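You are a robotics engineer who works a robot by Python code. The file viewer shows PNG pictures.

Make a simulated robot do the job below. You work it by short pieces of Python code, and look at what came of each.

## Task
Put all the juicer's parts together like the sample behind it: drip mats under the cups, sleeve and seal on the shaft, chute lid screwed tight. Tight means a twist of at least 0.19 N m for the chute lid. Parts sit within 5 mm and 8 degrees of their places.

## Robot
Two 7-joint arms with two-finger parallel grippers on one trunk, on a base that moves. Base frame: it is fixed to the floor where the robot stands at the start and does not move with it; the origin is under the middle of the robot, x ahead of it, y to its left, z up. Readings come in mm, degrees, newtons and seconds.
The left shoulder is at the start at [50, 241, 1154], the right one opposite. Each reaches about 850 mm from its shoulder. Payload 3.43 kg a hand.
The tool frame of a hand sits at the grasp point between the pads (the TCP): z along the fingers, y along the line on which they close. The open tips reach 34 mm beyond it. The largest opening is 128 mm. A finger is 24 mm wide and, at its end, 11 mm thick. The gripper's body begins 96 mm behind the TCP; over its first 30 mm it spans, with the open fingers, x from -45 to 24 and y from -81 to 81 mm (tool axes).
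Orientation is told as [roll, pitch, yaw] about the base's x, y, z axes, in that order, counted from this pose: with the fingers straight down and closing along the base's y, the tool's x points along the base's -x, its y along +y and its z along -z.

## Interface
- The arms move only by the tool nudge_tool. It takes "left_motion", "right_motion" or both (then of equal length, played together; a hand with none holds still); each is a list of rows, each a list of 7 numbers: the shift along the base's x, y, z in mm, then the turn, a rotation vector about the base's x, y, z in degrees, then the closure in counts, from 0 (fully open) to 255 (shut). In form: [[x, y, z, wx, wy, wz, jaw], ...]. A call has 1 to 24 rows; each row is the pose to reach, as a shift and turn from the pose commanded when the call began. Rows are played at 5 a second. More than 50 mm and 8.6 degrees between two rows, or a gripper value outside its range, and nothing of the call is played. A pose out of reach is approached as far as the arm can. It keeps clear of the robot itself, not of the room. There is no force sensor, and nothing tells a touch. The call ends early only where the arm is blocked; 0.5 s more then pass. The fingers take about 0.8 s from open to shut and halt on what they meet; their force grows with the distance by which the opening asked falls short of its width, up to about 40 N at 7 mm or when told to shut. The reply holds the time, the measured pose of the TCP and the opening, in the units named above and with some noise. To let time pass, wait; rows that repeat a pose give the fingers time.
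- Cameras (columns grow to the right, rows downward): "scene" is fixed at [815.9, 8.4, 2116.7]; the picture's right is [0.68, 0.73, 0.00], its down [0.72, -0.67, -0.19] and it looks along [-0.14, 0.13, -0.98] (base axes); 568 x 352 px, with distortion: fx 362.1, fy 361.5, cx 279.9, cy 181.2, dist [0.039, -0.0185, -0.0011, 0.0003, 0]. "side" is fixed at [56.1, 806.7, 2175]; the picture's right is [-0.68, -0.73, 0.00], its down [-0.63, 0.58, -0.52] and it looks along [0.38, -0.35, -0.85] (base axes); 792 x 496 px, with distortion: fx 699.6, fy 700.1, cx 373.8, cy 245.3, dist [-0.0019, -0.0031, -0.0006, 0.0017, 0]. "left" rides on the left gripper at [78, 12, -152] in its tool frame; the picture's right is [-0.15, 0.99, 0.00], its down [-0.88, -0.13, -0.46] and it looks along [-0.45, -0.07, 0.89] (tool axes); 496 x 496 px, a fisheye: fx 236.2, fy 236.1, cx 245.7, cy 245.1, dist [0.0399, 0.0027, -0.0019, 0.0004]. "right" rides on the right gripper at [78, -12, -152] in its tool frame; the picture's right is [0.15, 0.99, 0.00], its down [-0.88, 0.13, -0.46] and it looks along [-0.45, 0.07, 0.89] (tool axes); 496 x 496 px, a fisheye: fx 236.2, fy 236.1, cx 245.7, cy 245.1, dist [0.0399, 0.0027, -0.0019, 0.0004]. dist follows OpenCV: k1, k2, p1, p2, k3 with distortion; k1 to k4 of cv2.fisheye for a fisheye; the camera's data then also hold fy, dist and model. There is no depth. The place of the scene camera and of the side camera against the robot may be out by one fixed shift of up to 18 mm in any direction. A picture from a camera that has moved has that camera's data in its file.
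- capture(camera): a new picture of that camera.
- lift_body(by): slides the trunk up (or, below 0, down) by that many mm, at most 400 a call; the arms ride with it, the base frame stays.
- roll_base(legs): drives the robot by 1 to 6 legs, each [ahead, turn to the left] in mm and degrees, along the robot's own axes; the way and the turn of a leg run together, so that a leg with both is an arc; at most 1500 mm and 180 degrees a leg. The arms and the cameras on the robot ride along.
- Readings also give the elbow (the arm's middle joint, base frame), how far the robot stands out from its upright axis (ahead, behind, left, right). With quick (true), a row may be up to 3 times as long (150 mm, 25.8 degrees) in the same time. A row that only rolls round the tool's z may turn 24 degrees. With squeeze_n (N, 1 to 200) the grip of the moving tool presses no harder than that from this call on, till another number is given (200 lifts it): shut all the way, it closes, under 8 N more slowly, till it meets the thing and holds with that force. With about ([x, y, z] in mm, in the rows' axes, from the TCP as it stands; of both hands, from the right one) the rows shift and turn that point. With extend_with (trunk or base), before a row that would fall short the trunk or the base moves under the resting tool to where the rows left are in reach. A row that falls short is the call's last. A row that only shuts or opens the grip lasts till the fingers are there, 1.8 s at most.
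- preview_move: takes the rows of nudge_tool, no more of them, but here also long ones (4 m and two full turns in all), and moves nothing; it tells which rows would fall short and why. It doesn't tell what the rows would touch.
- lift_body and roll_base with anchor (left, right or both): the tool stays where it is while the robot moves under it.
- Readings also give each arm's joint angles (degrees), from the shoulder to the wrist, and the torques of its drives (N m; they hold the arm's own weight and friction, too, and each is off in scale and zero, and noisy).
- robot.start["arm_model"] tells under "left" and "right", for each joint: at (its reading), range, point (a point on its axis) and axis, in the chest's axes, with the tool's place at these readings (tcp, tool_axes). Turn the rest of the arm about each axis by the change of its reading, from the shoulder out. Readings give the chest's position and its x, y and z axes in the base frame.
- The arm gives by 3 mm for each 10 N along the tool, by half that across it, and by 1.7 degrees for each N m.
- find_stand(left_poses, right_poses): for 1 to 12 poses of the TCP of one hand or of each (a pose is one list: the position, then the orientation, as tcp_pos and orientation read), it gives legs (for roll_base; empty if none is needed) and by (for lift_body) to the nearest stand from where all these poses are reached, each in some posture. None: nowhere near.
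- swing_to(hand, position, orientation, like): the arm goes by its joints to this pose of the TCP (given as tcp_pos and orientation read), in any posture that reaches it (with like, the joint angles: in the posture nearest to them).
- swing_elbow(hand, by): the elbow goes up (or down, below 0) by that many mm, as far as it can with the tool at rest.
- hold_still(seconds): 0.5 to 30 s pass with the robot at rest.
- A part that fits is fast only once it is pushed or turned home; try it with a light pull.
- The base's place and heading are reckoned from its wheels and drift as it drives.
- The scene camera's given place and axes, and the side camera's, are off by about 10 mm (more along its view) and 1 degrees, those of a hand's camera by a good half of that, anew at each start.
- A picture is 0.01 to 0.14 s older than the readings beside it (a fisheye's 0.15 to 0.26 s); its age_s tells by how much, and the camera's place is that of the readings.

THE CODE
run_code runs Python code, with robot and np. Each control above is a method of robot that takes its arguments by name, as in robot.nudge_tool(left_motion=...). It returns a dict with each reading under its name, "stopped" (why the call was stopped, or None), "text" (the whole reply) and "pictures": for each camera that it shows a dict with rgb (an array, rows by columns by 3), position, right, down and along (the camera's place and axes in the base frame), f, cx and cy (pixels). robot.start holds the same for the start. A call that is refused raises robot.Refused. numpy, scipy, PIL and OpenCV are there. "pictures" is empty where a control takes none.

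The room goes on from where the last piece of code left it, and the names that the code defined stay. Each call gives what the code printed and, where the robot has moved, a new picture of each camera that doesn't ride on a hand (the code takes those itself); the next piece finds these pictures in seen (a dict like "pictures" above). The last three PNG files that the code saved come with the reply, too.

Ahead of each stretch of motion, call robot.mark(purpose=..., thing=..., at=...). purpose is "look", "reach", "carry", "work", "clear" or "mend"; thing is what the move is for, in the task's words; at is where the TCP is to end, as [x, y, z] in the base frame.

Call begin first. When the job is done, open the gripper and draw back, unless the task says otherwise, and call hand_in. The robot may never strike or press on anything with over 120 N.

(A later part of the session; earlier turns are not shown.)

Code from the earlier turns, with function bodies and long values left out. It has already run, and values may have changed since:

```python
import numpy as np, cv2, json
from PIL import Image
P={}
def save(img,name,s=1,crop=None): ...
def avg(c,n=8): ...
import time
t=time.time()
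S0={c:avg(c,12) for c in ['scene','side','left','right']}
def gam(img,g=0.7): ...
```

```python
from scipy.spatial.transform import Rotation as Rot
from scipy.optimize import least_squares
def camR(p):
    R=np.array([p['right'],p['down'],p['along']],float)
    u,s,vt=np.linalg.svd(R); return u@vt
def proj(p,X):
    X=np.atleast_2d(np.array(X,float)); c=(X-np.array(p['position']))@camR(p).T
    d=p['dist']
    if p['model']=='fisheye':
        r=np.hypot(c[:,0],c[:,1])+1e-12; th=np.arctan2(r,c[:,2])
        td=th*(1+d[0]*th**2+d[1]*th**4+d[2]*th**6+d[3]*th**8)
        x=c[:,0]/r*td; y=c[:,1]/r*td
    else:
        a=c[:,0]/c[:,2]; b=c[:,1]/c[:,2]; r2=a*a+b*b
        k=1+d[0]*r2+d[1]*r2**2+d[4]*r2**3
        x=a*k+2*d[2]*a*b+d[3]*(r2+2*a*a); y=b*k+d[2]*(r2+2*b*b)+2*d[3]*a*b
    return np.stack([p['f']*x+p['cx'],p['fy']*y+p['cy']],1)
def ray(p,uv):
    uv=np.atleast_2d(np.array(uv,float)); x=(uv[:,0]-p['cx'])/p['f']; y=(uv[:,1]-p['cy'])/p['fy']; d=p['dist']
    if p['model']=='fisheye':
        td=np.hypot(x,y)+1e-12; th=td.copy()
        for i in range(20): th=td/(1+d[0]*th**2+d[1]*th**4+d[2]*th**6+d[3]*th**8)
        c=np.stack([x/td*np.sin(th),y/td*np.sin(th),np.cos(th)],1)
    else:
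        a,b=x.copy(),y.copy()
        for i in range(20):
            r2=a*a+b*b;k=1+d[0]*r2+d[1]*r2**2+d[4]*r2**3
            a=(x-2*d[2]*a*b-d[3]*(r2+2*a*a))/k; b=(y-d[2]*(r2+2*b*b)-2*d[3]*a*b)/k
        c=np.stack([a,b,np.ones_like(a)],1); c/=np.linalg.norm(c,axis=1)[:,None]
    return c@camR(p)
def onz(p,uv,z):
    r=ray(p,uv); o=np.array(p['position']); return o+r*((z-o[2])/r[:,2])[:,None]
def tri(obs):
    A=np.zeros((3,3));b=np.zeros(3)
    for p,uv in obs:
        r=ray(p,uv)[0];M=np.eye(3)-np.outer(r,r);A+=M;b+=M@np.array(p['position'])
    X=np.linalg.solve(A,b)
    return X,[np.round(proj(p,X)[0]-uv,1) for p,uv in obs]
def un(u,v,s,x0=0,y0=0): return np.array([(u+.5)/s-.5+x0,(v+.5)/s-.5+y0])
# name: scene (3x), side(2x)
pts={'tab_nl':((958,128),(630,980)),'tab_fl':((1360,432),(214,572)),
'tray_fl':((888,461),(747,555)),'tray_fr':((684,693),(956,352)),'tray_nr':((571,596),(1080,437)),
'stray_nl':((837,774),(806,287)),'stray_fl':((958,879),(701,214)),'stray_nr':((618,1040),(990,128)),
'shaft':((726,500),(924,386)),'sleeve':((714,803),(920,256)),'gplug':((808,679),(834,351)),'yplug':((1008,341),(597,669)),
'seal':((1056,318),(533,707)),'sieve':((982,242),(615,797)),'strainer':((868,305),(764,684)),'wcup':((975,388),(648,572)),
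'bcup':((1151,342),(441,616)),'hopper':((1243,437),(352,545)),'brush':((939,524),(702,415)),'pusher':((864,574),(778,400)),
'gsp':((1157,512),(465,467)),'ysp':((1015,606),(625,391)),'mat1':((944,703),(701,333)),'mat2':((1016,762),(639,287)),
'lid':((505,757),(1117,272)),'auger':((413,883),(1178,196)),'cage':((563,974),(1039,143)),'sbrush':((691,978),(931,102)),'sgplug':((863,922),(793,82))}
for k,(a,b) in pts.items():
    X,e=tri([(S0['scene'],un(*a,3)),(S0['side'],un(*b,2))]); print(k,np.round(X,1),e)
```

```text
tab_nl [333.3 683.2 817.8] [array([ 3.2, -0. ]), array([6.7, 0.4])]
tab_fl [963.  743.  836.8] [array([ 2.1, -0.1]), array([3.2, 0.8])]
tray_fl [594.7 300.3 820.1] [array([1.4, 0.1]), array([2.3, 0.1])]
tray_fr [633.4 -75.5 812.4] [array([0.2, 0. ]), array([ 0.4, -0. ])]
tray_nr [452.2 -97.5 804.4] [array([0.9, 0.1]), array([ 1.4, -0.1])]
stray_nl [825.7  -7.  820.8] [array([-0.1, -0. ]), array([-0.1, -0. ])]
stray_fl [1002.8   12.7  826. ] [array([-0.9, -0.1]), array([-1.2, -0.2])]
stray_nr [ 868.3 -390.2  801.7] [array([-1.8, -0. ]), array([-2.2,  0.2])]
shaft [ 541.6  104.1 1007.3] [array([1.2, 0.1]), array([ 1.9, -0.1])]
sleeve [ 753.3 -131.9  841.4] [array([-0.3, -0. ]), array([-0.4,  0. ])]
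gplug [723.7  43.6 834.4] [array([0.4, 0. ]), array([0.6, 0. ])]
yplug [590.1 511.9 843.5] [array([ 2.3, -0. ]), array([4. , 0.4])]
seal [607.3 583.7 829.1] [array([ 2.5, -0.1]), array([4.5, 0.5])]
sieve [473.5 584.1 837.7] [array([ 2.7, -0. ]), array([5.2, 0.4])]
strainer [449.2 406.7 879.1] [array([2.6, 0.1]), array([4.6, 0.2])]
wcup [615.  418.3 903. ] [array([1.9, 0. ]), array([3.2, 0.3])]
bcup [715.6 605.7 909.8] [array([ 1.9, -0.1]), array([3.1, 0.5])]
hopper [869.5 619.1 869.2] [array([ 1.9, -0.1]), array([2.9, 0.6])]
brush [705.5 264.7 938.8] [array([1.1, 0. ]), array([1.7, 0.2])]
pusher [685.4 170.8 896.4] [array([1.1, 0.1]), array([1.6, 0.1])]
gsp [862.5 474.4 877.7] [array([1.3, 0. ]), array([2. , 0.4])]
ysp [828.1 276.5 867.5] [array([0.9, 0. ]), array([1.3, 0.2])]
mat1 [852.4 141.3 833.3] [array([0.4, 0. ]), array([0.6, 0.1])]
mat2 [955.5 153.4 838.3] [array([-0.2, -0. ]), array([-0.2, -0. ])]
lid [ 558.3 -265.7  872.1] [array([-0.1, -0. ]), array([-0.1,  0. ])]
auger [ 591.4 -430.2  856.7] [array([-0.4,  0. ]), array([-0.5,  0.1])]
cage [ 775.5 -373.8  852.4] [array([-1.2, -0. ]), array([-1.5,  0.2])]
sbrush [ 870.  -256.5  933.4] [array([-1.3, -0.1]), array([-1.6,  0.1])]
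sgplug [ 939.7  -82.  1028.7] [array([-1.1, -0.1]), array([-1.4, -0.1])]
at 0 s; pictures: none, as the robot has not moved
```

```python
def grid(img,name,s,crop,step=10,g=0.75,extra=None):
    x0,y0,x1,y1=crop
    im=cv2.resize(np.ascontiguousarray(gam(img,g)[y0:y1,x0:x1]),None,fx=s,fy=s,interpolation=cv2.INTER_CUBIC)
    if extra:
        for uv,col in extra:
            for u,v in np.atleast_2d(uv):
                cv2.circle(im,(int(round(((u-x0+.5)*s-.5)*16)),int(round(((v-y0+.5)*s-.5)*16))),20,col,-1,cv2.LINE_AA,4)
    if name: Image.fromarray(im).save(name)
    return im
grid(S0['left']['rgb'],'a.png',4,(0,140,420,360))
grid(S0['right']['rgb'],'b.png',4,(50,180,470,340))
grid(S0['scene']['rgb'],'c.png',5,(0,0,290,200))
```

```text
at 0 s; pictures: a.png, b.png, c.png
```

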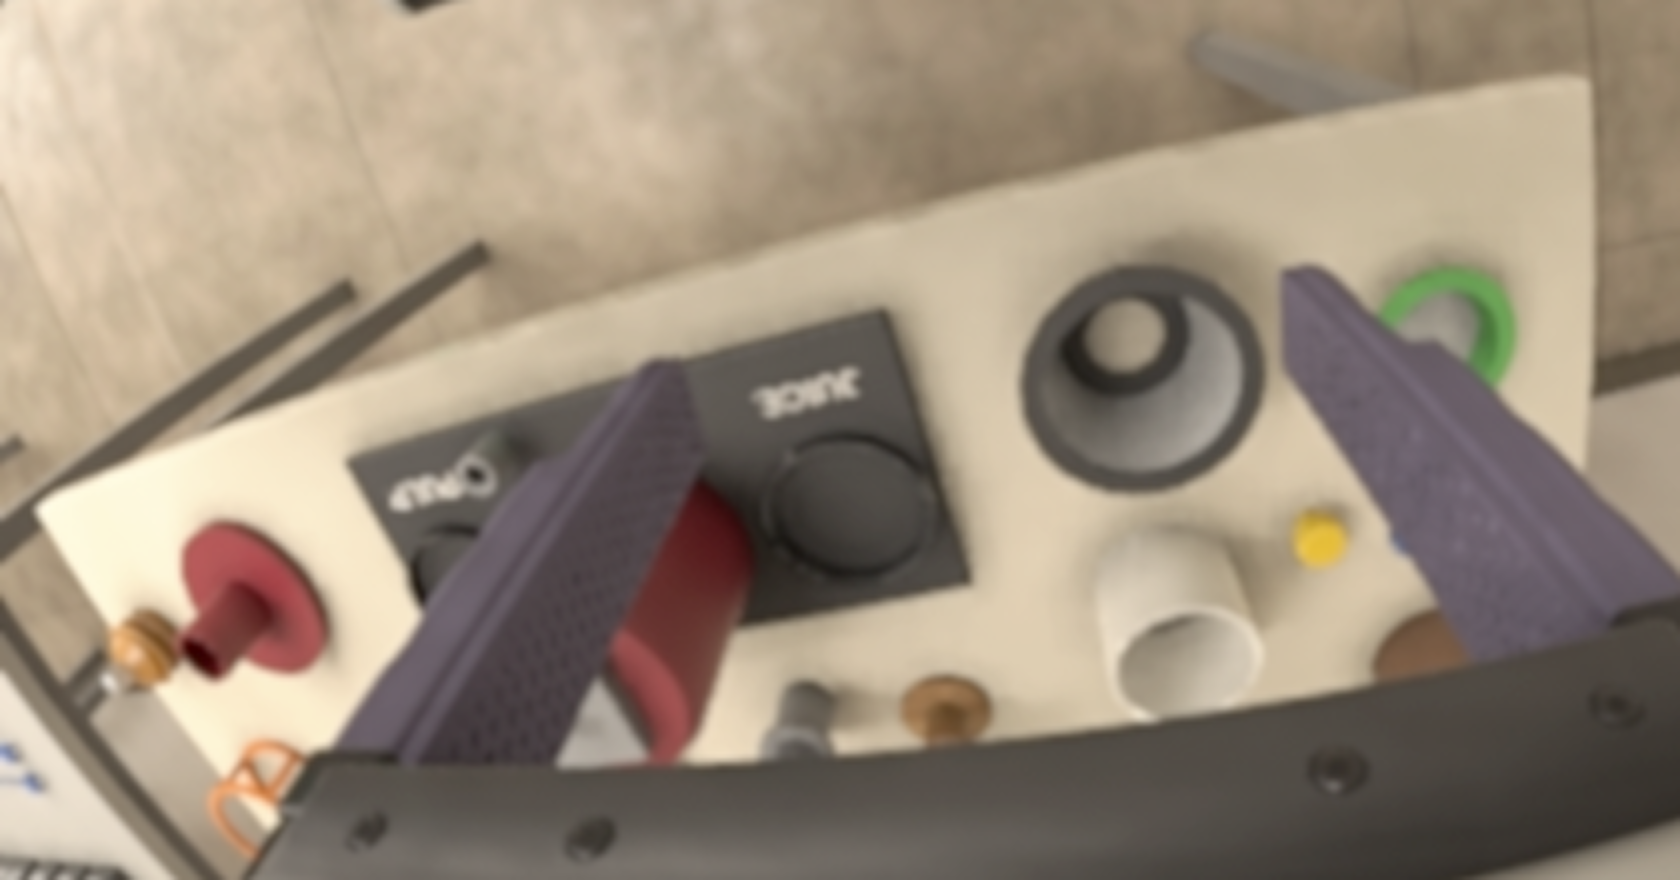

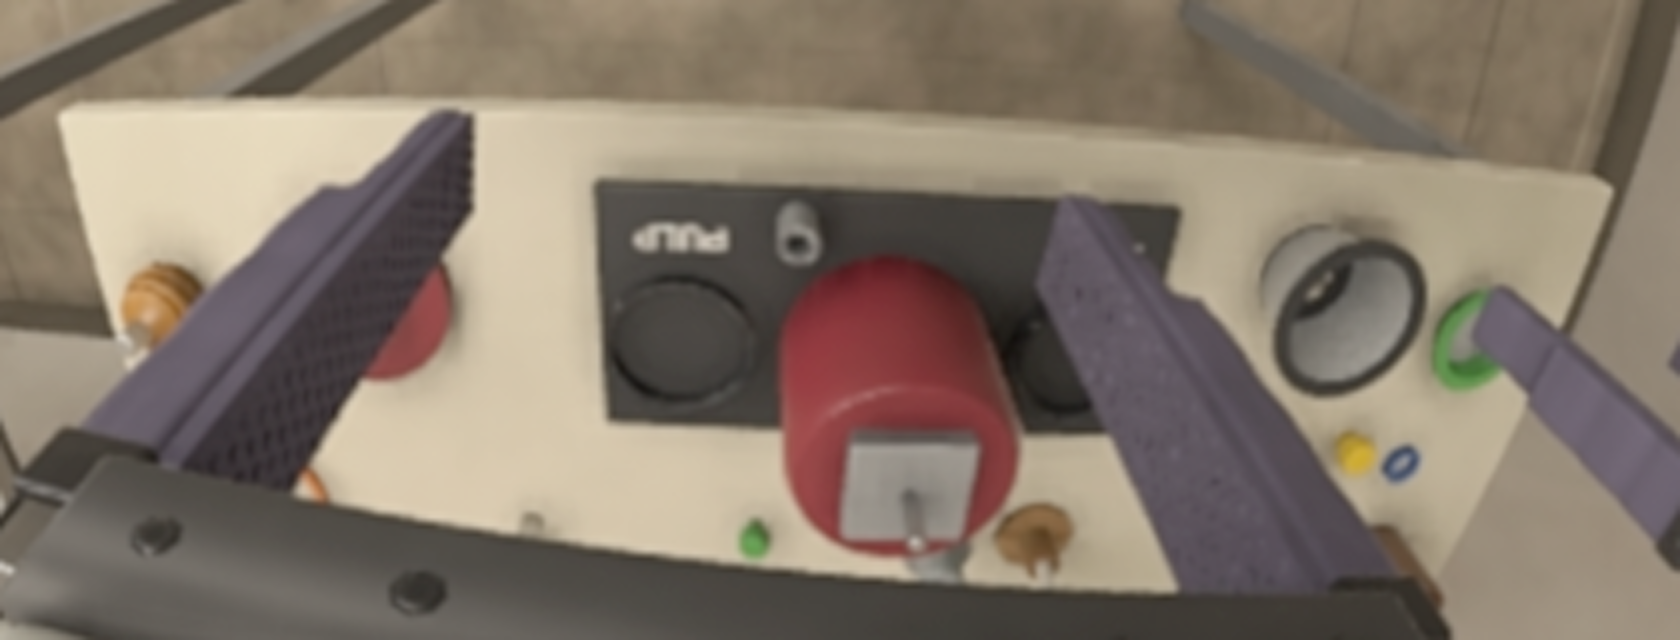

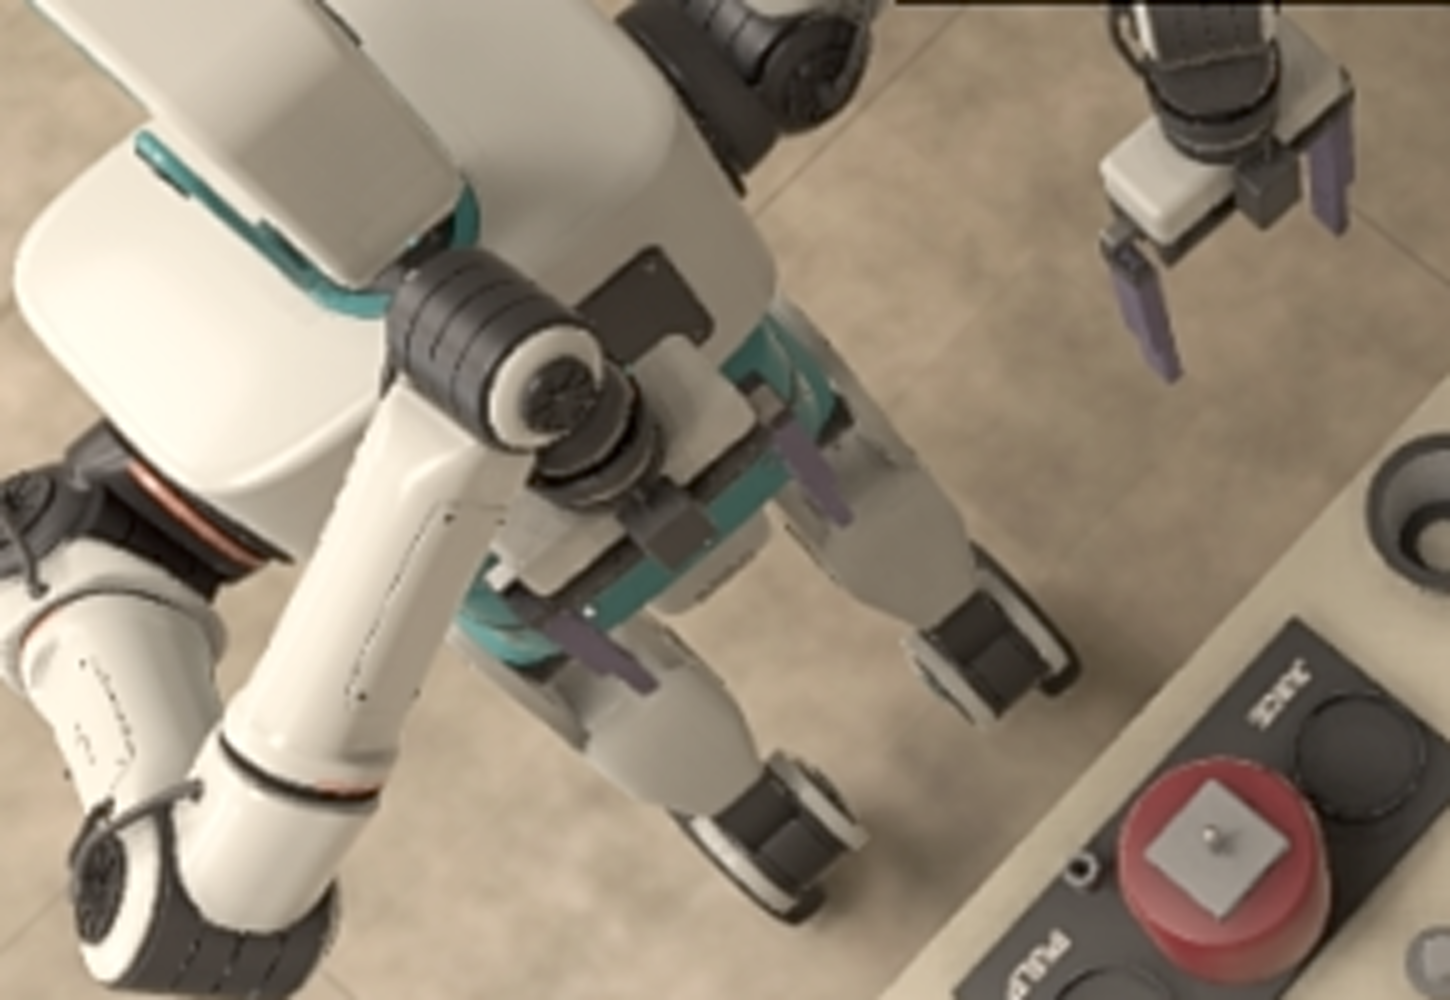

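```python
R0=np.diag([-1.,1,-1])
def toolR(o): return Rot.from_euler('xyz',o,degrees=True).as_matrix()@R0
def oriOf(R): return Rot.from_matrix(R@R0.T).as_euler('xyz',degrees=True)
PAR={};PRI={}
def par(n,v,s=None):
    PAR[n]=float(v)
    PRI[n]=(float(v),s if s is not None else 300.)
for c in ['scene','side','left','right']:
    for i,a in enumerate('xyz'):
        par(f'{c}_t{a}',0,14 if c in('scene','side') else 4); par(f'{c}_r{a}',0,0.9 if c in('scene','side') else 0.5)
VIEWS={}
def addview(name,cam,p,stand=0,rd=None):
    VIEWS[name]=dict(cam=cam,p=p,stand=stand,rd=rd,R=camR(p))
def standT(s,P):
    # reckoned frame of stand s -> world
    if f'st{s}_x' not in P: return np.eye(3),np.zeros(3)
    a=np.radians(P[f'st{s}_a']); R=np.array([[np.cos(a),-np.sin(a),0],[np.sin(a),np.cos(a),0],[0,0,1]])
    c=np.array([550.,100,0])
    return R,c-R@c+np.array([P[f'st{s}_x'],P[f'st{s}_y'],0])
def cam(v,P=None):
    P=P or PAR; V=VIEWS[v]; c=V['cam']; p=dict(V['p']); R=V['R']
    t=np.array([P[f'{c}_t{a}'] for a in 'xyz']); w=np.radians([P[f'{c}_r{a}'] for a in 'xyz'])
    pos=np.array(p['position'])+R.T@t; Rn=cv2.Rodrigues(w)[0].T@R
    if f'{v}_dx' in P:
        pos=pos+np.array([P[f'{v}_d{a}'] for a in 'xyz']); Rn=Rn@cv2.Rodrigues(np.radians([P[f'{v}_w{a}'] for a in 'xyz']))[0].T
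    if c in('left','right'):
        A,b=standT(V['stand'],P); pos=A@pos+b; Rn=Rn@A.T
    p['position']=pos; p['right'],p['down'],p['along']=Rn; p['R']=Rn
    return p
_camR=camR
def camR(p): return p['R'] if 'R' in p else _camR(p)
for c in S0: addview(c+'0',c,S0[c],0,robot.start)
# finger check
def toolpts(rd,h,L): return np.array(rd[h+'_tcp_pos'])+np.atleast_2d(L)@toolR(rd[h+'_orientation']).T
fl=[[x,y,34] for x in(-12,12) for y in(-75,-64,64,75)]
allf=np.vstack([toolpts(robot.start,h,fl) for h in('left','right')])
a=grid(S0['left']['rgb'],None,6,(140,190,370,270),extra=[(proj(cam('left0'),allf),(255,0,0))])
b=grid(S0['right']['rgb'],None,6,(130,190,360,270),extra=[(proj(cam('right0'),allf),(255,0,0))])
Image.fromarray(np.vstack([a,b])).save('a.png')
grid(S0['scene']['rgb'],'b.png',8,(100,20,290,150),extra=[(proj(cam('scene0'),allf),(255,0,0))])
grid(S0['side']['rgb'],'c.png',5,(400,120,680,360),extra=[(proj(cam('side0'),allf),(255,0,0))])
```

```text
at 0 s; pictures: a.png, b.png, c.png
```

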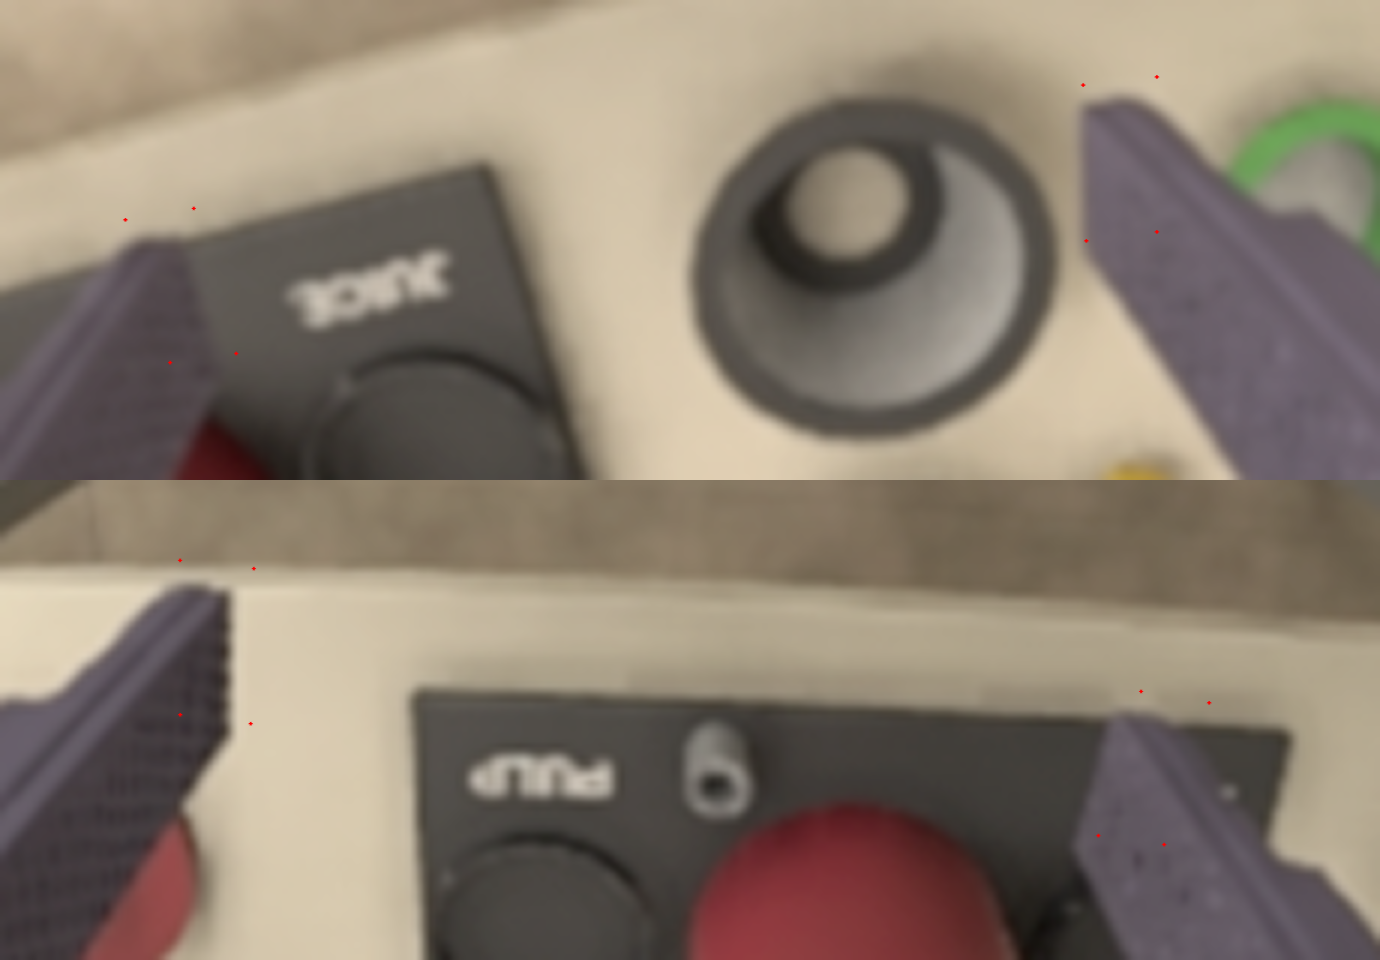

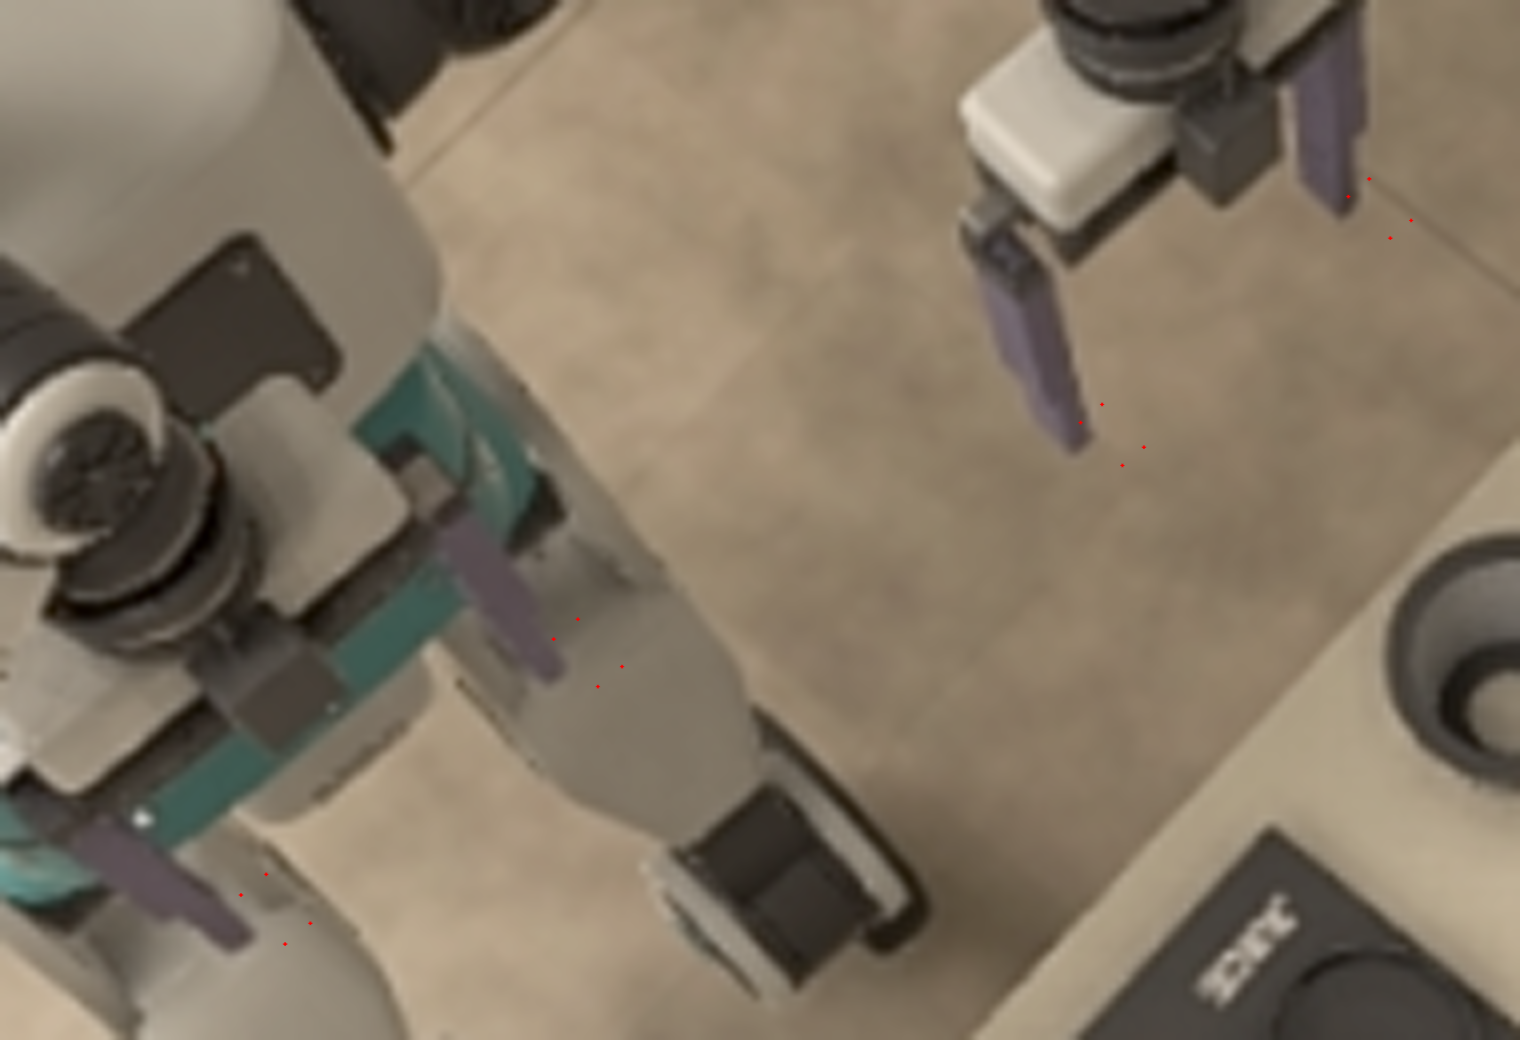

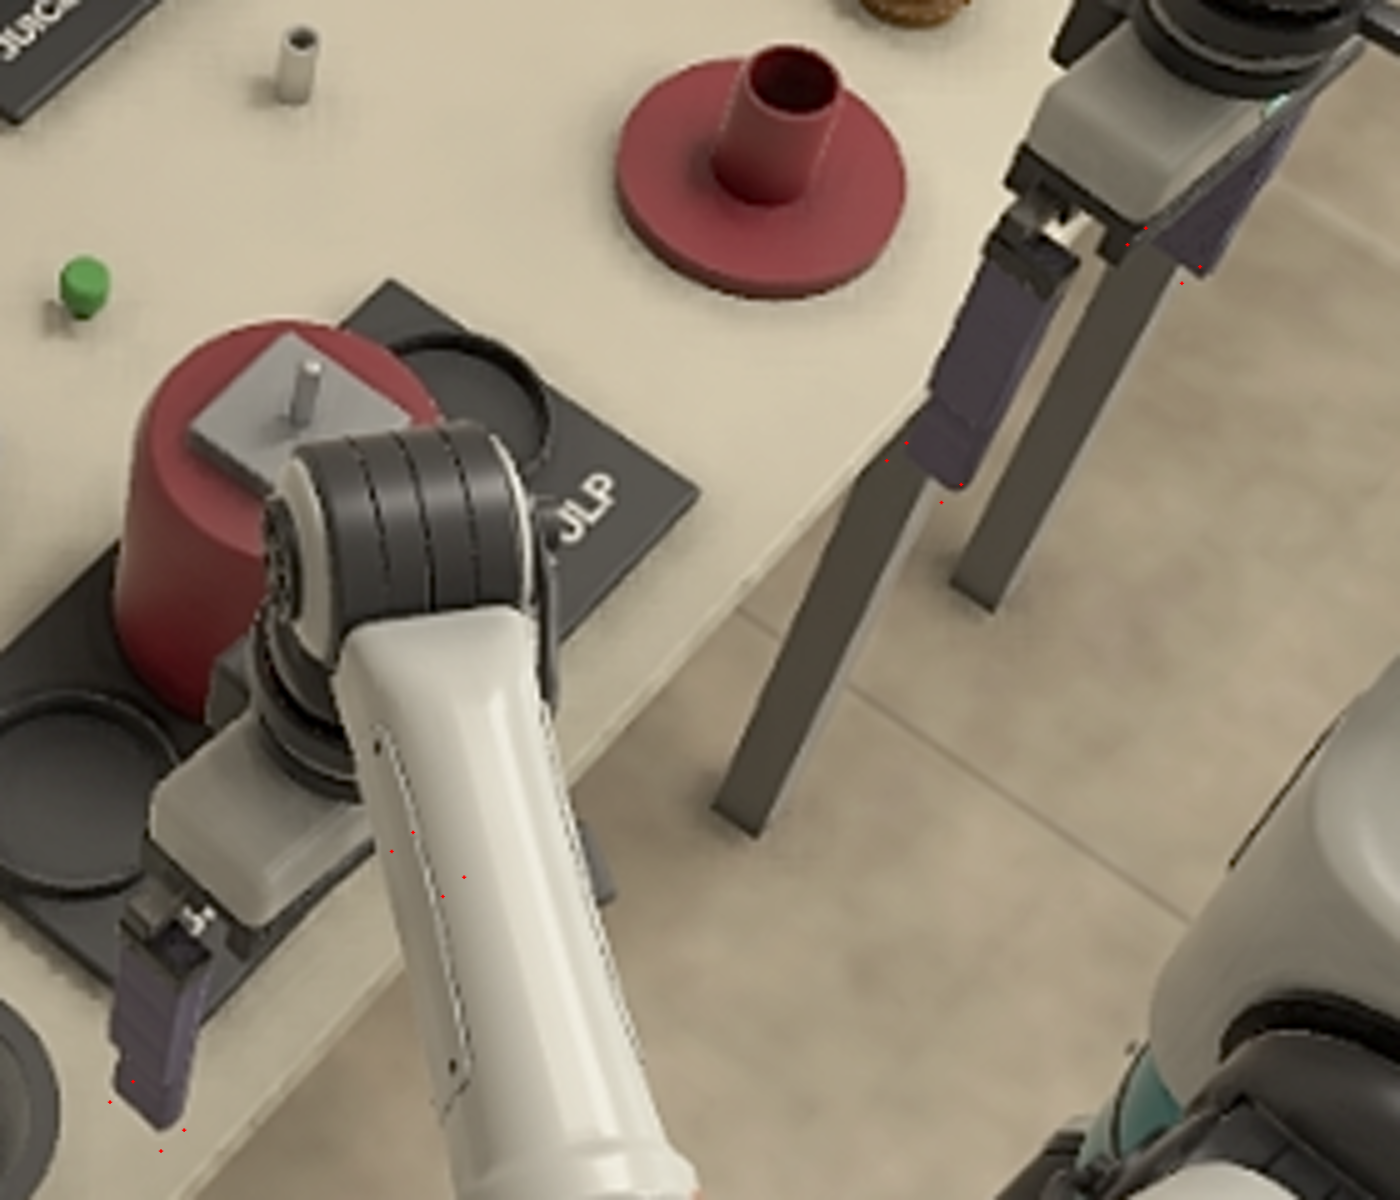

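```python
for i in range(4):
    r=robot.capture(camera='left'); p=r['pictures']['left']; print(p['position'],p['along'],p['right'],[k for k in r])
r=robot.capture(camera='right'); p=r['pictures']['right']; print(p['position'],p['along'],p['right'])
FEAT={}   # name -> fn(P,t)->Nx3
POBS=[]   # (view,feat,t,uv,sigma)
EOBS={}   # (view,feat)->dict(t,uv,n,sig)
def point(name,X,zname=None):
    par(name+'_x',X[0]);par(name+'_y',X[1])
    if zname is None: par(name+'_z',X[2]); zname=name+'_z'
    FEAT[name]=lambda P,t,n=name,zn=zname: np.array([[P[n+'_x'],P[n+'_y'],P[zn]]])
class Track(dict):
    def __init__(s,d): super().__init__(d); s.used=set()
    def __getitem__(s,k): s.used.add(k); return dict.__getitem__(s,k)
def blocks():
    B=[]
    for v,f,t,uv,sg in POBS:
        B.append((v,f,lambda P,c,f=f,t=t,uv=uv,sg=sg:((proj(c,FEAT[f](P,t))-uv)/sg).ravel()))
    for (v,f),o in EOBS.items():
        if len(o['t']): B.append((v,f,lambda P,c,f=f,o=o:((proj(c,FEAT[f](P,o['t']))-o['uv'])*o['n']).sum(1)/o['sig']))
    return B
EXTRA={}
def solve(free=None,iters=6,verbose=True,sel=None):
    global COV,NAMES
    B=[b for b in blocks() if sel is None or sel(b[0],b[1])]
    deps=[]
    cdep={}
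    for v in set(b[0] for b in B):
        T=Track(PAR); cam(v,T); cdep[v]=T.used
    for v,f,fn in B:
        T=Track(PAR); fn(T,cam(v)); deps.append(T.used)
    xdeps={}
    for k,fn in EXTRA.items():
        T=Track(PAR); fn(T); xdeps[k]=T.used
    names=sorted(set().union(*deps,*cdep.values(),*xdeps.values()))
    if free is not None: names=[n for n in names if free(n)]
    idx={n:i for i,n in enumerate(names)}; N=len(names); h=1e-3
    for it in range(iters):
        H=np.zeros((N,N));g=np.zeros(N)
        for n in names:
            m,s=PRI[n]; H[idx[n],idx[n]]+=1/s**2; g[idx[n]]+=(PAR[n]-m)/s**2
        C={v:cam(v) for v in cdep}; Cd={}
        for v in cdep:
            for n in cdep[v]:
                if n in idx:
                    PAR[n]+=h; Cd[v,n]=cam(v); PAR[n]-=h
        for (v,f,fn),d in zip(B,deps):
            ns=[n for n in d|cdep[v] if n in idx]
            if not ns: continue
            r=fn(PAR,C[v]); J=np.zeros((len(r),len(ns)))
            for j,n in enumerate(ns):
                PAR[n]+=h; J[:,j]=(fn(PAR,Cd.get((v,n),C[v]))-r)/h; PAR[n]-=h
            w=1/(1+(r/2)**2) if it>0 else 1/np.sqrt(1+(r/2)**2)
            ii=[idx[n] for n in ns]; H[np.ix_(ii,ii)]+=J.T@(J*w[:,None]); g[ii]+=J.T@(w*r)
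        for k,fn in EXTRA.items():
            ns=[n for n in xdeps[k] if n in idx]
            if not ns: continue
            r=np.atleast_1d(fn(PAR)); J=np.zeros((len(r),len(ns)))
            for j,n in enumerate(ns):
                PAR[n]+=h; J[:,j]=(np.atleast_1d(fn(PAR))-r)/h; PAR[n]-=h
            ii=[idx[n] for n in ns]; H[np.ix_(ii,ii)]+=J.T@J; g[ii]+=J.T@r
        d=-np.linalg.solve(H,g)
        for n in names: PAR[n]+=d[idx[n]]
    COV=np.linalg.inv(H); NAMES=idx
    if verbose:
        st={}
        for v,f,fn in B: st.setdefault(v,[]).append(fn(PAR,cam(v)))
        print({v:round(float(np.median(np.abs(np.concatenate(x)))),2) for v,x in st.items()},'step',np.abs(d).max().round(3))
def show(*pre):
    for q in pre:
        print(' '.join(f"{n}={PAR[n]:.1f}"+(f"({np.sqrt(COV[NAMES[n],NAMES[n]]):.1f})" if n in NAMES else '') for n in PAR if n.startswith(q)))
par('tabz',812); par('trayz',818)
zn={'tab':'tabz','tray':'trayz','stray':'trayz'}
for k,(a,b) in pts.items():
    X,e=tri([(S0['scene'],un(*a,3)),(S0['side'],un(*b,2))]); point('p_'+k,X,zn.get(k.split('_')[0]))
    POBS.append(('scene0','p_'+k,0,un(*a,3),.6)); POBS.append(('side0','p_'+k,0,un(*b,2),.6))
point('p_tray_nl',(415,280,0),'trayz'); point('p_tab_nr',(460,-520,0),'tabz'); point('p_holder',(470,40,860))
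POBS+= [('scene0','p_tray_nl',0,un(777,369,3),.6),('scene0','p_tab_nr',0,un(303,845,3),.6),('scene0','p_holder',0,un(648,521,3),.6)]
L={'tray_nl':(884,308),'tray_fl':(970,582),'tray_nr':(345,459),'tab_nl':(1589,76),'tab_nr':(35,509),'strainer':(1143,379),'wcup':(1188,664),'yplug':(1321,542),'lid':(201,657),'holder':(474,476),'auger':(108,686)}
Rr={'tray_nl':(1181,208),'tray_nr':(596,181),'tray_fr':(608,420),'tab_nl':(1614,186),'tab_nr':(59,112),'strainer':(1350,317),'yplug':(1358,456),'seal':(1402,464),'holder':(799,243),'shaft':(916,543),'gplug':(754,543)}
for k,a in L.items(): POBS.append(('left0','p_'+k,0,un(*a,4,0,140),.6))
for k,a in Rr.items(): POBS.append(('right0','p_'+k,0,un(*a,4,50,180),.6))
par('fin_z',33,2);par('fin_w',11.5,1);par('fin_y',64,1)
def finfeat(name,rd,h):
    def fn(P,t):
        t=np.atleast_2d(t); return toolpts(rd,h,np.c_[t[:,0]*P['fin_w'],t[:,1]*(P['fin_y']+t[:,2]),np.full(len(t),P['fin_z'])])
    FEAT[name]=fn
finfeat('finL0',robot.start,'left');finfeat('finR0',robot.start,'right')
POBS+=[('left0','finL0',[1,-1,0],un(182,238,6,140,190),.7),('left0','finL0',[-1,-1,0],un(220,378,6,140,190),1),('left0','finL0',[1,1,0],un(1081,105,6,140,190),.7),('left0','finL0',[-1,1,0],un(1086,255,6,140,190),.7),
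('right0','finR0',[1,-1,0],un(232,592-480,6,130,190),.7),('right0','finR0',[-1,-1,0],un(230,740-480,6,130,190),.7),('right0','finR0',[1,1,0],un(1115,712-480,6,130,190),.7),('right0','finR0',[-1,1,0],un(1073,852-480,6,130,190),.7),
('scene0','finL0',[-1,-1,0],un(1093,440,8,100,20),.7),('scene0','finL0',[-1,1,0],un(1342,218,8,100,20),.7),('scene0','finR0',[-1,-1,0],un(253,935,8,100,20),.7),('scene0','finR0',[-1,1,0],un(550,686,8,100,20),.7),
('side0','finL0',[0,1,6],un(138,1108,5,400,120),1),('side0','finR0',[0,1,6],un(930,474,5,400,120),1)]
solve(iters=10); show('scene_','side_','left_','right_','fin_','tabz','trayz')
for k in FEAT:
    if k.startswith('p_'): print(k,FEAT[k](PAR,0)[0].round(1))
```

```text
[ 259.7  361.1 1274.8] [ 0.4503 -0.0652 -0.8906] [0.1453 0.9894 0.001 ] ['stopped', 'text', 'taken', 'pictures']
[ 259.7  361.1 1274.8] [ 0.4503 -0.0652 -0.8906] [0.1453 0.9894 0.001 ] ['stopped', 'text', 'taken', 'pictures']
[ 259.7  361.1 1274.8] [ 0.4503 -0.0652 -0.8906] [0.1453 0.9894 0.001 ] ['stopped', 'text', 'taken', 'pictures']
[ 259.7  361.1 1274.8] [ 0.4503 -0.0652 -0.8906] [0.1453 0.9894 0.001 ] ['stopped', 'text', 'taken', 'pictures']
[ 227.5   -7.3 1342.5] [ 0.4513  0.0674 -0.8898] [-1.459e-01  9.893e-01  9.000e-04]
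{'scene0': 0.18, 'side0': 0.15, 'left0': 0.25, 'right0': 0.21} step 0.0
scene_tx=7.0(5.2) scene_rx=-0.0(0.3) scene_ty=1.4(5.7) scene_ry=0.1(0.2) scene_tz=10.8(4.0) scene_rz=1.1(0.2)
side_tx=2.2(4.5) side_rx=-0.1(0.2) side_ty=4.4(4.8) side_ry=-0.1(0.2) side_tz=2.9(4.6) side_rz=-0.9(0.2)
left_tx=0.5(0.7) left_rx=-0.1(0.2) left_ty=-3.1(1.2) left_ry=0.1(0.2) left_tz=0.3(1.9) left_rz=0.3(0.1)
right_tx=3.4(0.7) right_rx=-0.1(0.2) right_ty=-2.4(1.1) right_ry=0.0(0.2) right_tz=-4.1(1.9) right_rz=0.1(0.1)
fin_z=32.9(1.7) fin_w=11.6(0.2) fin_y=64.6(0.5)
tabz=798.4(3.2)
trayz=810.1(3.1)
p_tab_nl [336.7 690.4 798.4]
p_tab_fl [979.5 754.6 798.4]
p_tray_fl [598.8 304.7 810.1]
p_tray_fr [636.7 -69.1 810.1]
p_tray_nr [455.8 -87.1 810.1]
p_stray_nl [830.   -3.2 810.1]
p_stray_fl [1009.1   15.   810.1]
p_stray_nr [ 866.5 -377.2  810.1]
p_shaft [ 545.6  110.2 1002. ]
p_sleeve [ 755.5 -125.   839.3]
p_gplug [727.6  47.9 825.2]
p_yplug [596.  517.7 823.9]
p_seal [614.3 590.4 805.7]
p_sieve [478.6 590.4 818.1]
p_strainer [454.2 411.6 864.1]
p_wcup [620.8 423.3 885.2]
p_bcup [724.  612.6 883.9]
p_hopper [881.8 627.2 837.9]
p_brush [711.1 269.1 924.7]
p_pusher [690.1 175.5 885.7]
p_gsp [872.8 479.9 851.6]
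p_ysp [835.4 280.4 848.8]
p_mat1 [858.4 144.8 818.1]
p_mat2 [963.2 156.  818.9]
p_lid [ 560.4 -253.5  878.9]
p_auger [ 592.  -411.2  873.3]
p_cage [ 775.2 -360.9  859.7]
p_sbrush [ 871.3 -248.2  932.7]
p_sgplug [ 944.1  -77.6 1019.4]
p_tray_nl [418.5 287.4 810.1]
p_tab_nr [ 457.1 -500.7  798.4]
p_holder [462.3  40.1 849.2]
at 0 s; pictures: none, as the robot has not moved
```

```python
print(tri([(cam('scene0'),un(985,640,5)),(cam('right0'),un(1560-992,228,2)),(cam('left0'),un(340,222,2))]))
print(tri([(cam('scene0'),un(775,830,5)),(cam('right0'),un(1418-992,207,2)),(cam('left0'),un(208,262,2))]))
print('panel screw',tri([(cam('scene0'),un(707,325,5)),(cam('right0'),un(1672-992,140,2))]))
print('panel screw',tri([(cam('scene0'),un(651,267,5)),(cam('right0'),un(1798-992,121,2))]))
print('teal screw',tri([(cam('scene0'),un(707,541,5)),(cam('left0'),un(145,166,2))]))
print('teal screw',tri([(cam('scene0'),un(588,610,5)),(cam('left0'),un(101,215,2))]))
a=grid(S0['left']['rgb'],None,4,(0,0,250,170)); b=grid(S0['right']['rgb'],None,4,(110,0,360,170))
Image.fromarray(np.hstack([a,b])).save('a.png')
for lp,rp in [([[963,156,845,0,0,6],[882,627,860,0,0,6],[454,412,880,0,0,6],[545,110,1250,0,0,6]],[[592,-411,880,0,0,6],[775,-361,880,0,0,6],[545,110,1200,0,0,6]]),
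              ([[963,156,845,0,-25,6],[882,627,860,0,-20,30],[454,412,880,0,0,6],[545,110,1250,0,0,6]],[[592,-411,880,0,0,6],[775,-361,880,0,0,6],[545,110,1200,0,0,6]])]:
    try:
        r=robot.find_stand(left_poses=lp,right_poses=rp); print(r['text'])
    except Exception as e: print(e)
```

```text
(array([133.07490611, 127.82741234, 465.62726292]), [array([0.3, 1.7]), array([ 2.3, -0.1]), array([-1.3, -1. ])])
(array([ 133.62948289, -130.48709553,  466.67475973]), [array([0.4, 0.5]), array([ 0.5, -0.2]), array([-0.6, -0.2])])
panel screw (array([ 126.30386242,   93.03353921, 1081.00231021]), [array([-0.1,  3.1]), array([ 7.5, -3. ])])
panel screw (array([ 147.53330792,   90.93470598, 1192.82632649]), [array([-0.1, -0.2]), array([-0.4,  0.4])])
teal screw (array([ 49.25126047,   8.07799327, 782.89673816]), [array([-0.7, -0.5]), array([0.7, 1. ])])
teal screw (array([ 55.25329878, -87.24129552, 781.87973675]), [array([4.9, 3.1]), array([-5.2, -5.5])])
legs: None
by: None
legs: None
by: None
at 0 s; pictures: scene, side, a.png
```

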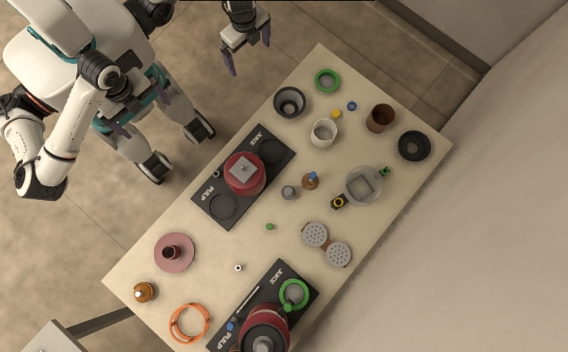

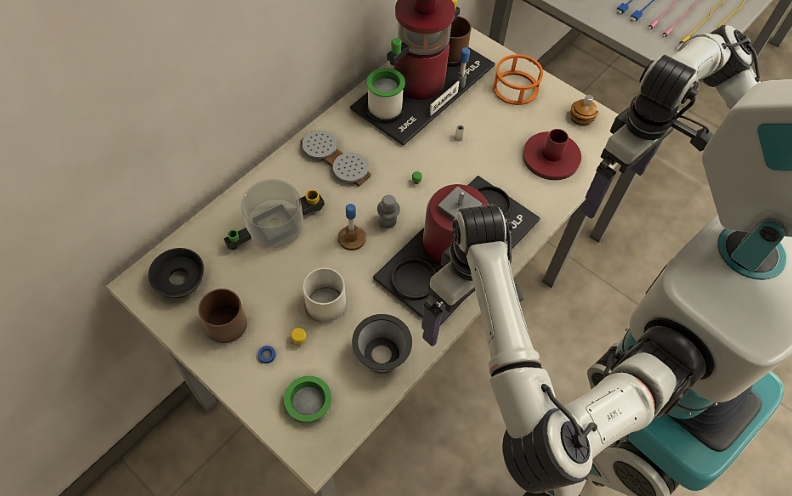

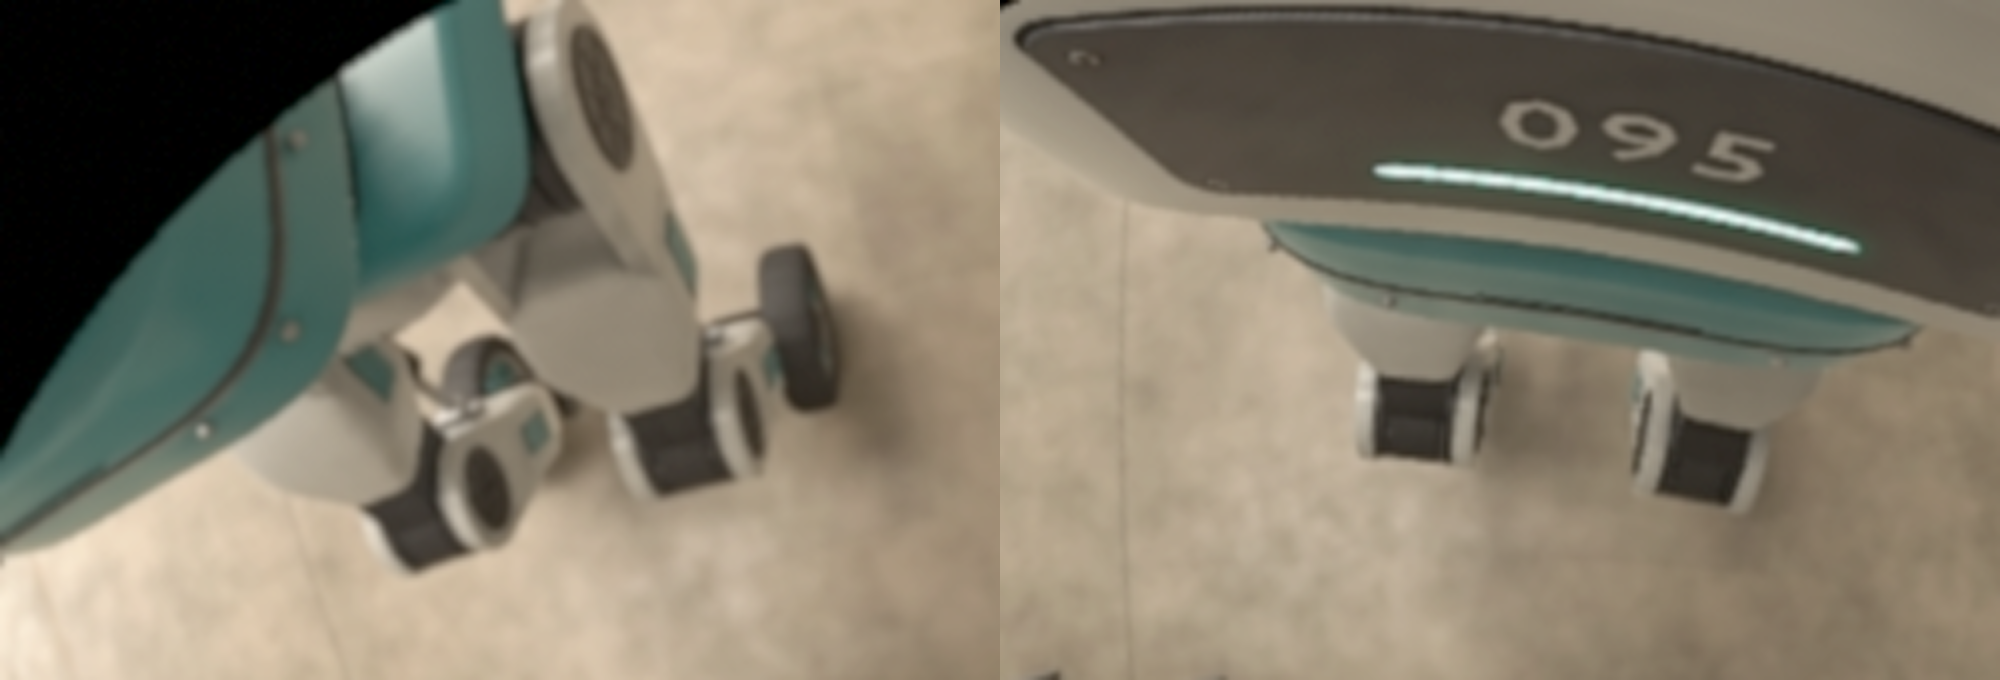

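```python
from scipy.ndimage import map_coordinates, gaussian_filter, gaussian_filter1d, spline_filter
def axis(n,x,y): par(n+'_x',x); par(n+'_y',y)
def circ(name,ax,z,r,base='tabz'):
    # height z above base; z/r may be names of shared parameters
    if isinstance(z,str): zn=z
    else: zn=name+'_h'; par(zn,z,20)
    if isinstance(r,str): rn=r
    else: rn=name+'_r'; par(rn,r,20)
    def fn(P,t):
        t=np.atleast_1d(t); r=P[rn]
        return np.c_[P[ax+'_x']+r*np.cos(t),P[ax+'_y']+r*np.sin(t),np.full(len(t),P[base]+P[zn])]
    FEAT[name]=fn; CLOSED.add(name)
CLOSED=set(); par('zero',0,1e-3)
def imgf(v):
    V=VIEWS[v]
    if 'f' not in V:
        im=V['p']['rgb'].astype(np.float32)
        V['f']=[spline_filter(im[...,k],3) for k in range(3)]
    return V['f']
def sample(v,uv): return np.stack([map_coordinates(ch,[uv[...,1],uv[...,0]],order=3,prefilter=False,mode='nearest') for ch in imgf(v)],-1)
def toward(v,f):
    c=cam(v); m=FEAT[f](PAR,np.linspace(0,2*np.pi,16,endpoint=False)).mean(0); d=c['position']-m; return np.arctan2(d[1],d[0])
SPEC={}
def meas(v,f,arcs=None,w=2.0,pol=0,sig=.3,thr=4,mask=None,store=True,col=None):
    # arcs in degrees relative to the direction towards the camera (circles) or t ranges (lines); pol: +1 brighter outside
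    SPEC[v,f]=dict(arcs=arcs,pol=pol,sig=sig,thr=thr,mask=mask,col=col)
    c=cam(v); ts=[]
    if f in CLOSED:
        a0=toward(v,f); rng=[(a0+np.radians(a),a0+np.radians(b)) for a,b in (arcs or [(0,360)])]
    else: rng=arcs or [(0.03,0.97)]
    for a,b in rng:
        tt=np.linspace(a,b,60); q=proj(c,FEAT[f](PAR,tt)); Ln=np.linalg.norm(np.diff(q,axis=0),axis=1).sum()
        n=int(np.clip(Ln/1.2,4,70)); ts.append(a+(b-a)*(np.arange(n)+.5)/n)
    t=np.concatenate(ts); q=proj(c,FEAT[f](PAR,t)); d=proj(c,FEAT[f](PAR,t+1e-4))-q; d/=np.linalg.norm(d,axis=1)[:,None]
    n=np.c_[-d[:,1],d[:,0]]
    if f in CLOSED:
        m=proj(c,FEAT[f](PAR,np.linspace(0,2*np.pi,16,endpoint=False)).mean(0)); n*=np.sign(((q-m)*n).sum(1))[:,None]
    s=np.arange(-w-1,w+1.001,.1); pr=sample(v,q[:,None]+n[:,None]*s[None,:,None])
    g=gaussian_filter1d(pr,4,axis=1,order=1)*10
    if col is not None: G=(g@np.array(col,float))
    elif pol: G=g.mean(2)*pol
    else: G=np.linalg.norm(g,axis=2)/1.732
    G=G[:,10:-10]; s=s[10:-10]
    pk=(G[:,1:-1]>G[:,:-2])&(G[:,1:-1]>=G[:,2:]); sc=np.where(pk,G[:,1:-1]*np.exp(-.5*(s[1:-1]/w)**2),-1); k=sc.argmax(1)+1; i=np.arange(len(t))
    ok=(sc.max(1)>0)&(G[i,k]>thr); den=G[i,k-1]-2*G[i,k]+G[i,k+1]; off=s[k]+.1*.5*(G[i,k-1]-G[i,k+1])/np.where(np.abs(den)<1e-9,-1e-9,den)
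    uv=q+n*off[:,None]; H,W=VIEWS[v]['p']['rgb'].shape[:2]; ok&=(uv[:,0]>2)&(uv[:,1]>2)&(uv[:,0]<W-3)&(uv[:,1]<H-3)
    M=VIEWS[v].get('mask')
    if M is not None: ok&=~M[np.clip(uv[:,1].round().astype(int),0,H-1),np.clip(uv[:,0].round().astype(int),0,W-1)]
    if mask is not None: ok&=mask(uv)
    EOBS[v,f]=dict(t=t[ok],uv=uv[ok],n=n[ok],sig=sig*np.sqrt(max(ok.sum(),8)/8))
    return EOBS[v,f]
def remeas(w=1.5,sel=None):
    for (v,f),k in list(SPEC.items()):
        if (v,f) in EOBS and (sel is None or sel(v,f)): meas(v,f,w=w,**k)
def drop(v,f): EOBS.pop((v,f),None); SPEC.pop((v,f),None)
def over(v,name,s,crop,feats=None,g=.75,pts=True):
    c=cam(v); im=grid(VIEWS[v]['p']['rgb'],None,s,crop,g=g); x0,y0=crop[:2]
    cv=lambda uv:np.round(((uv-[x0,y0]+.5)*s-.5)*16).astype(np.int32)
    for f in (feats if feats is not None else [f for (vv,f) in EOBS if vv==v]):
        tt=np.linspace(0,2*np.pi,73) if f in CLOSED else np.linspace(0,1,40)
        cv2.polylines(im,[cv(proj(c,FEAT[f](PAR,tt)))],False,(0,255,255),1,cv2.LINE_AA,4)
        if pts and (v,f) in EOBS:
            for u in cv(EOBS[v,f]['uv']): cv2.circle(im,(int(u[0]),int(u[1])),22,(255,0,255),-1,cv2.LINE_AA,4)
    if name: Image.fromarray(im).save(name)
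    return im
xy=lambda k:(PAR['p_'+k+'_x'],PAR['p_'+k+'_y'])
for k in ['sieve','strainer','wcup','bcup','hopper','mat1','mat2','seal','yplug','gplug','lid','cage','auger','sleeve','pusher','brush','holder']: axis(k,*xy(k))
axis('J',*xy('shaft')); axis('ringJ',533,238); axis('ringP',558,-18); axis('bowl',853,372)
circ('sieve_o','sieve',19,50);circ('sieve_i','sieve','sieve_o_h',36)
circ('str_o','strainer',65,59);circ('str_i','strainer','str_o_h',48);circ('str_hole','strainer',3,21)
circ('wcup_t','wcup',86,44);circ('wcup_b','wcup','zero',44);circ('bcup_t','bcup',86,44);circ('bcup_b','bcup','zero',44)
circ('hop_t','hopper',39,61);circ('mat1_t','mat1',20,44);circ('mat2_t','mat2','mat1_t_h','mat1_t_r')
circ('seal_o','seal',7,19);circ('seal_i','seal','seal_o_h',10);circ('yplug_t','yplug',29,16);circ('gplug_t','gplug',29,12)
circ('lid_t','lid',16,71);circ('chute_t','lid',80,25);circ('cage_t','cage',61,57);circ('cage_b','cage','zero',56)
circ('mot_t','J',160,69);circ('mot_b','J',11,71);circ('ringJ_t','ringJ',20,51);circ('ringP_t','ringP','ringJ_t_h','ringJ_t_r')
circ('bowl_t','bowl',88,66);circ('bowl_b','bowl','zero',66)
allc=sorted(CLOSED)
over('side0','a.png',4,(130,160,450,435),allc);over('side0','b.png',4,(290,40,620,290),allc);over('scene0','c.png',5,(120,50,440,352),allc)
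```

```text
at 0 s; pictures: a.png, b.png, c.png
```

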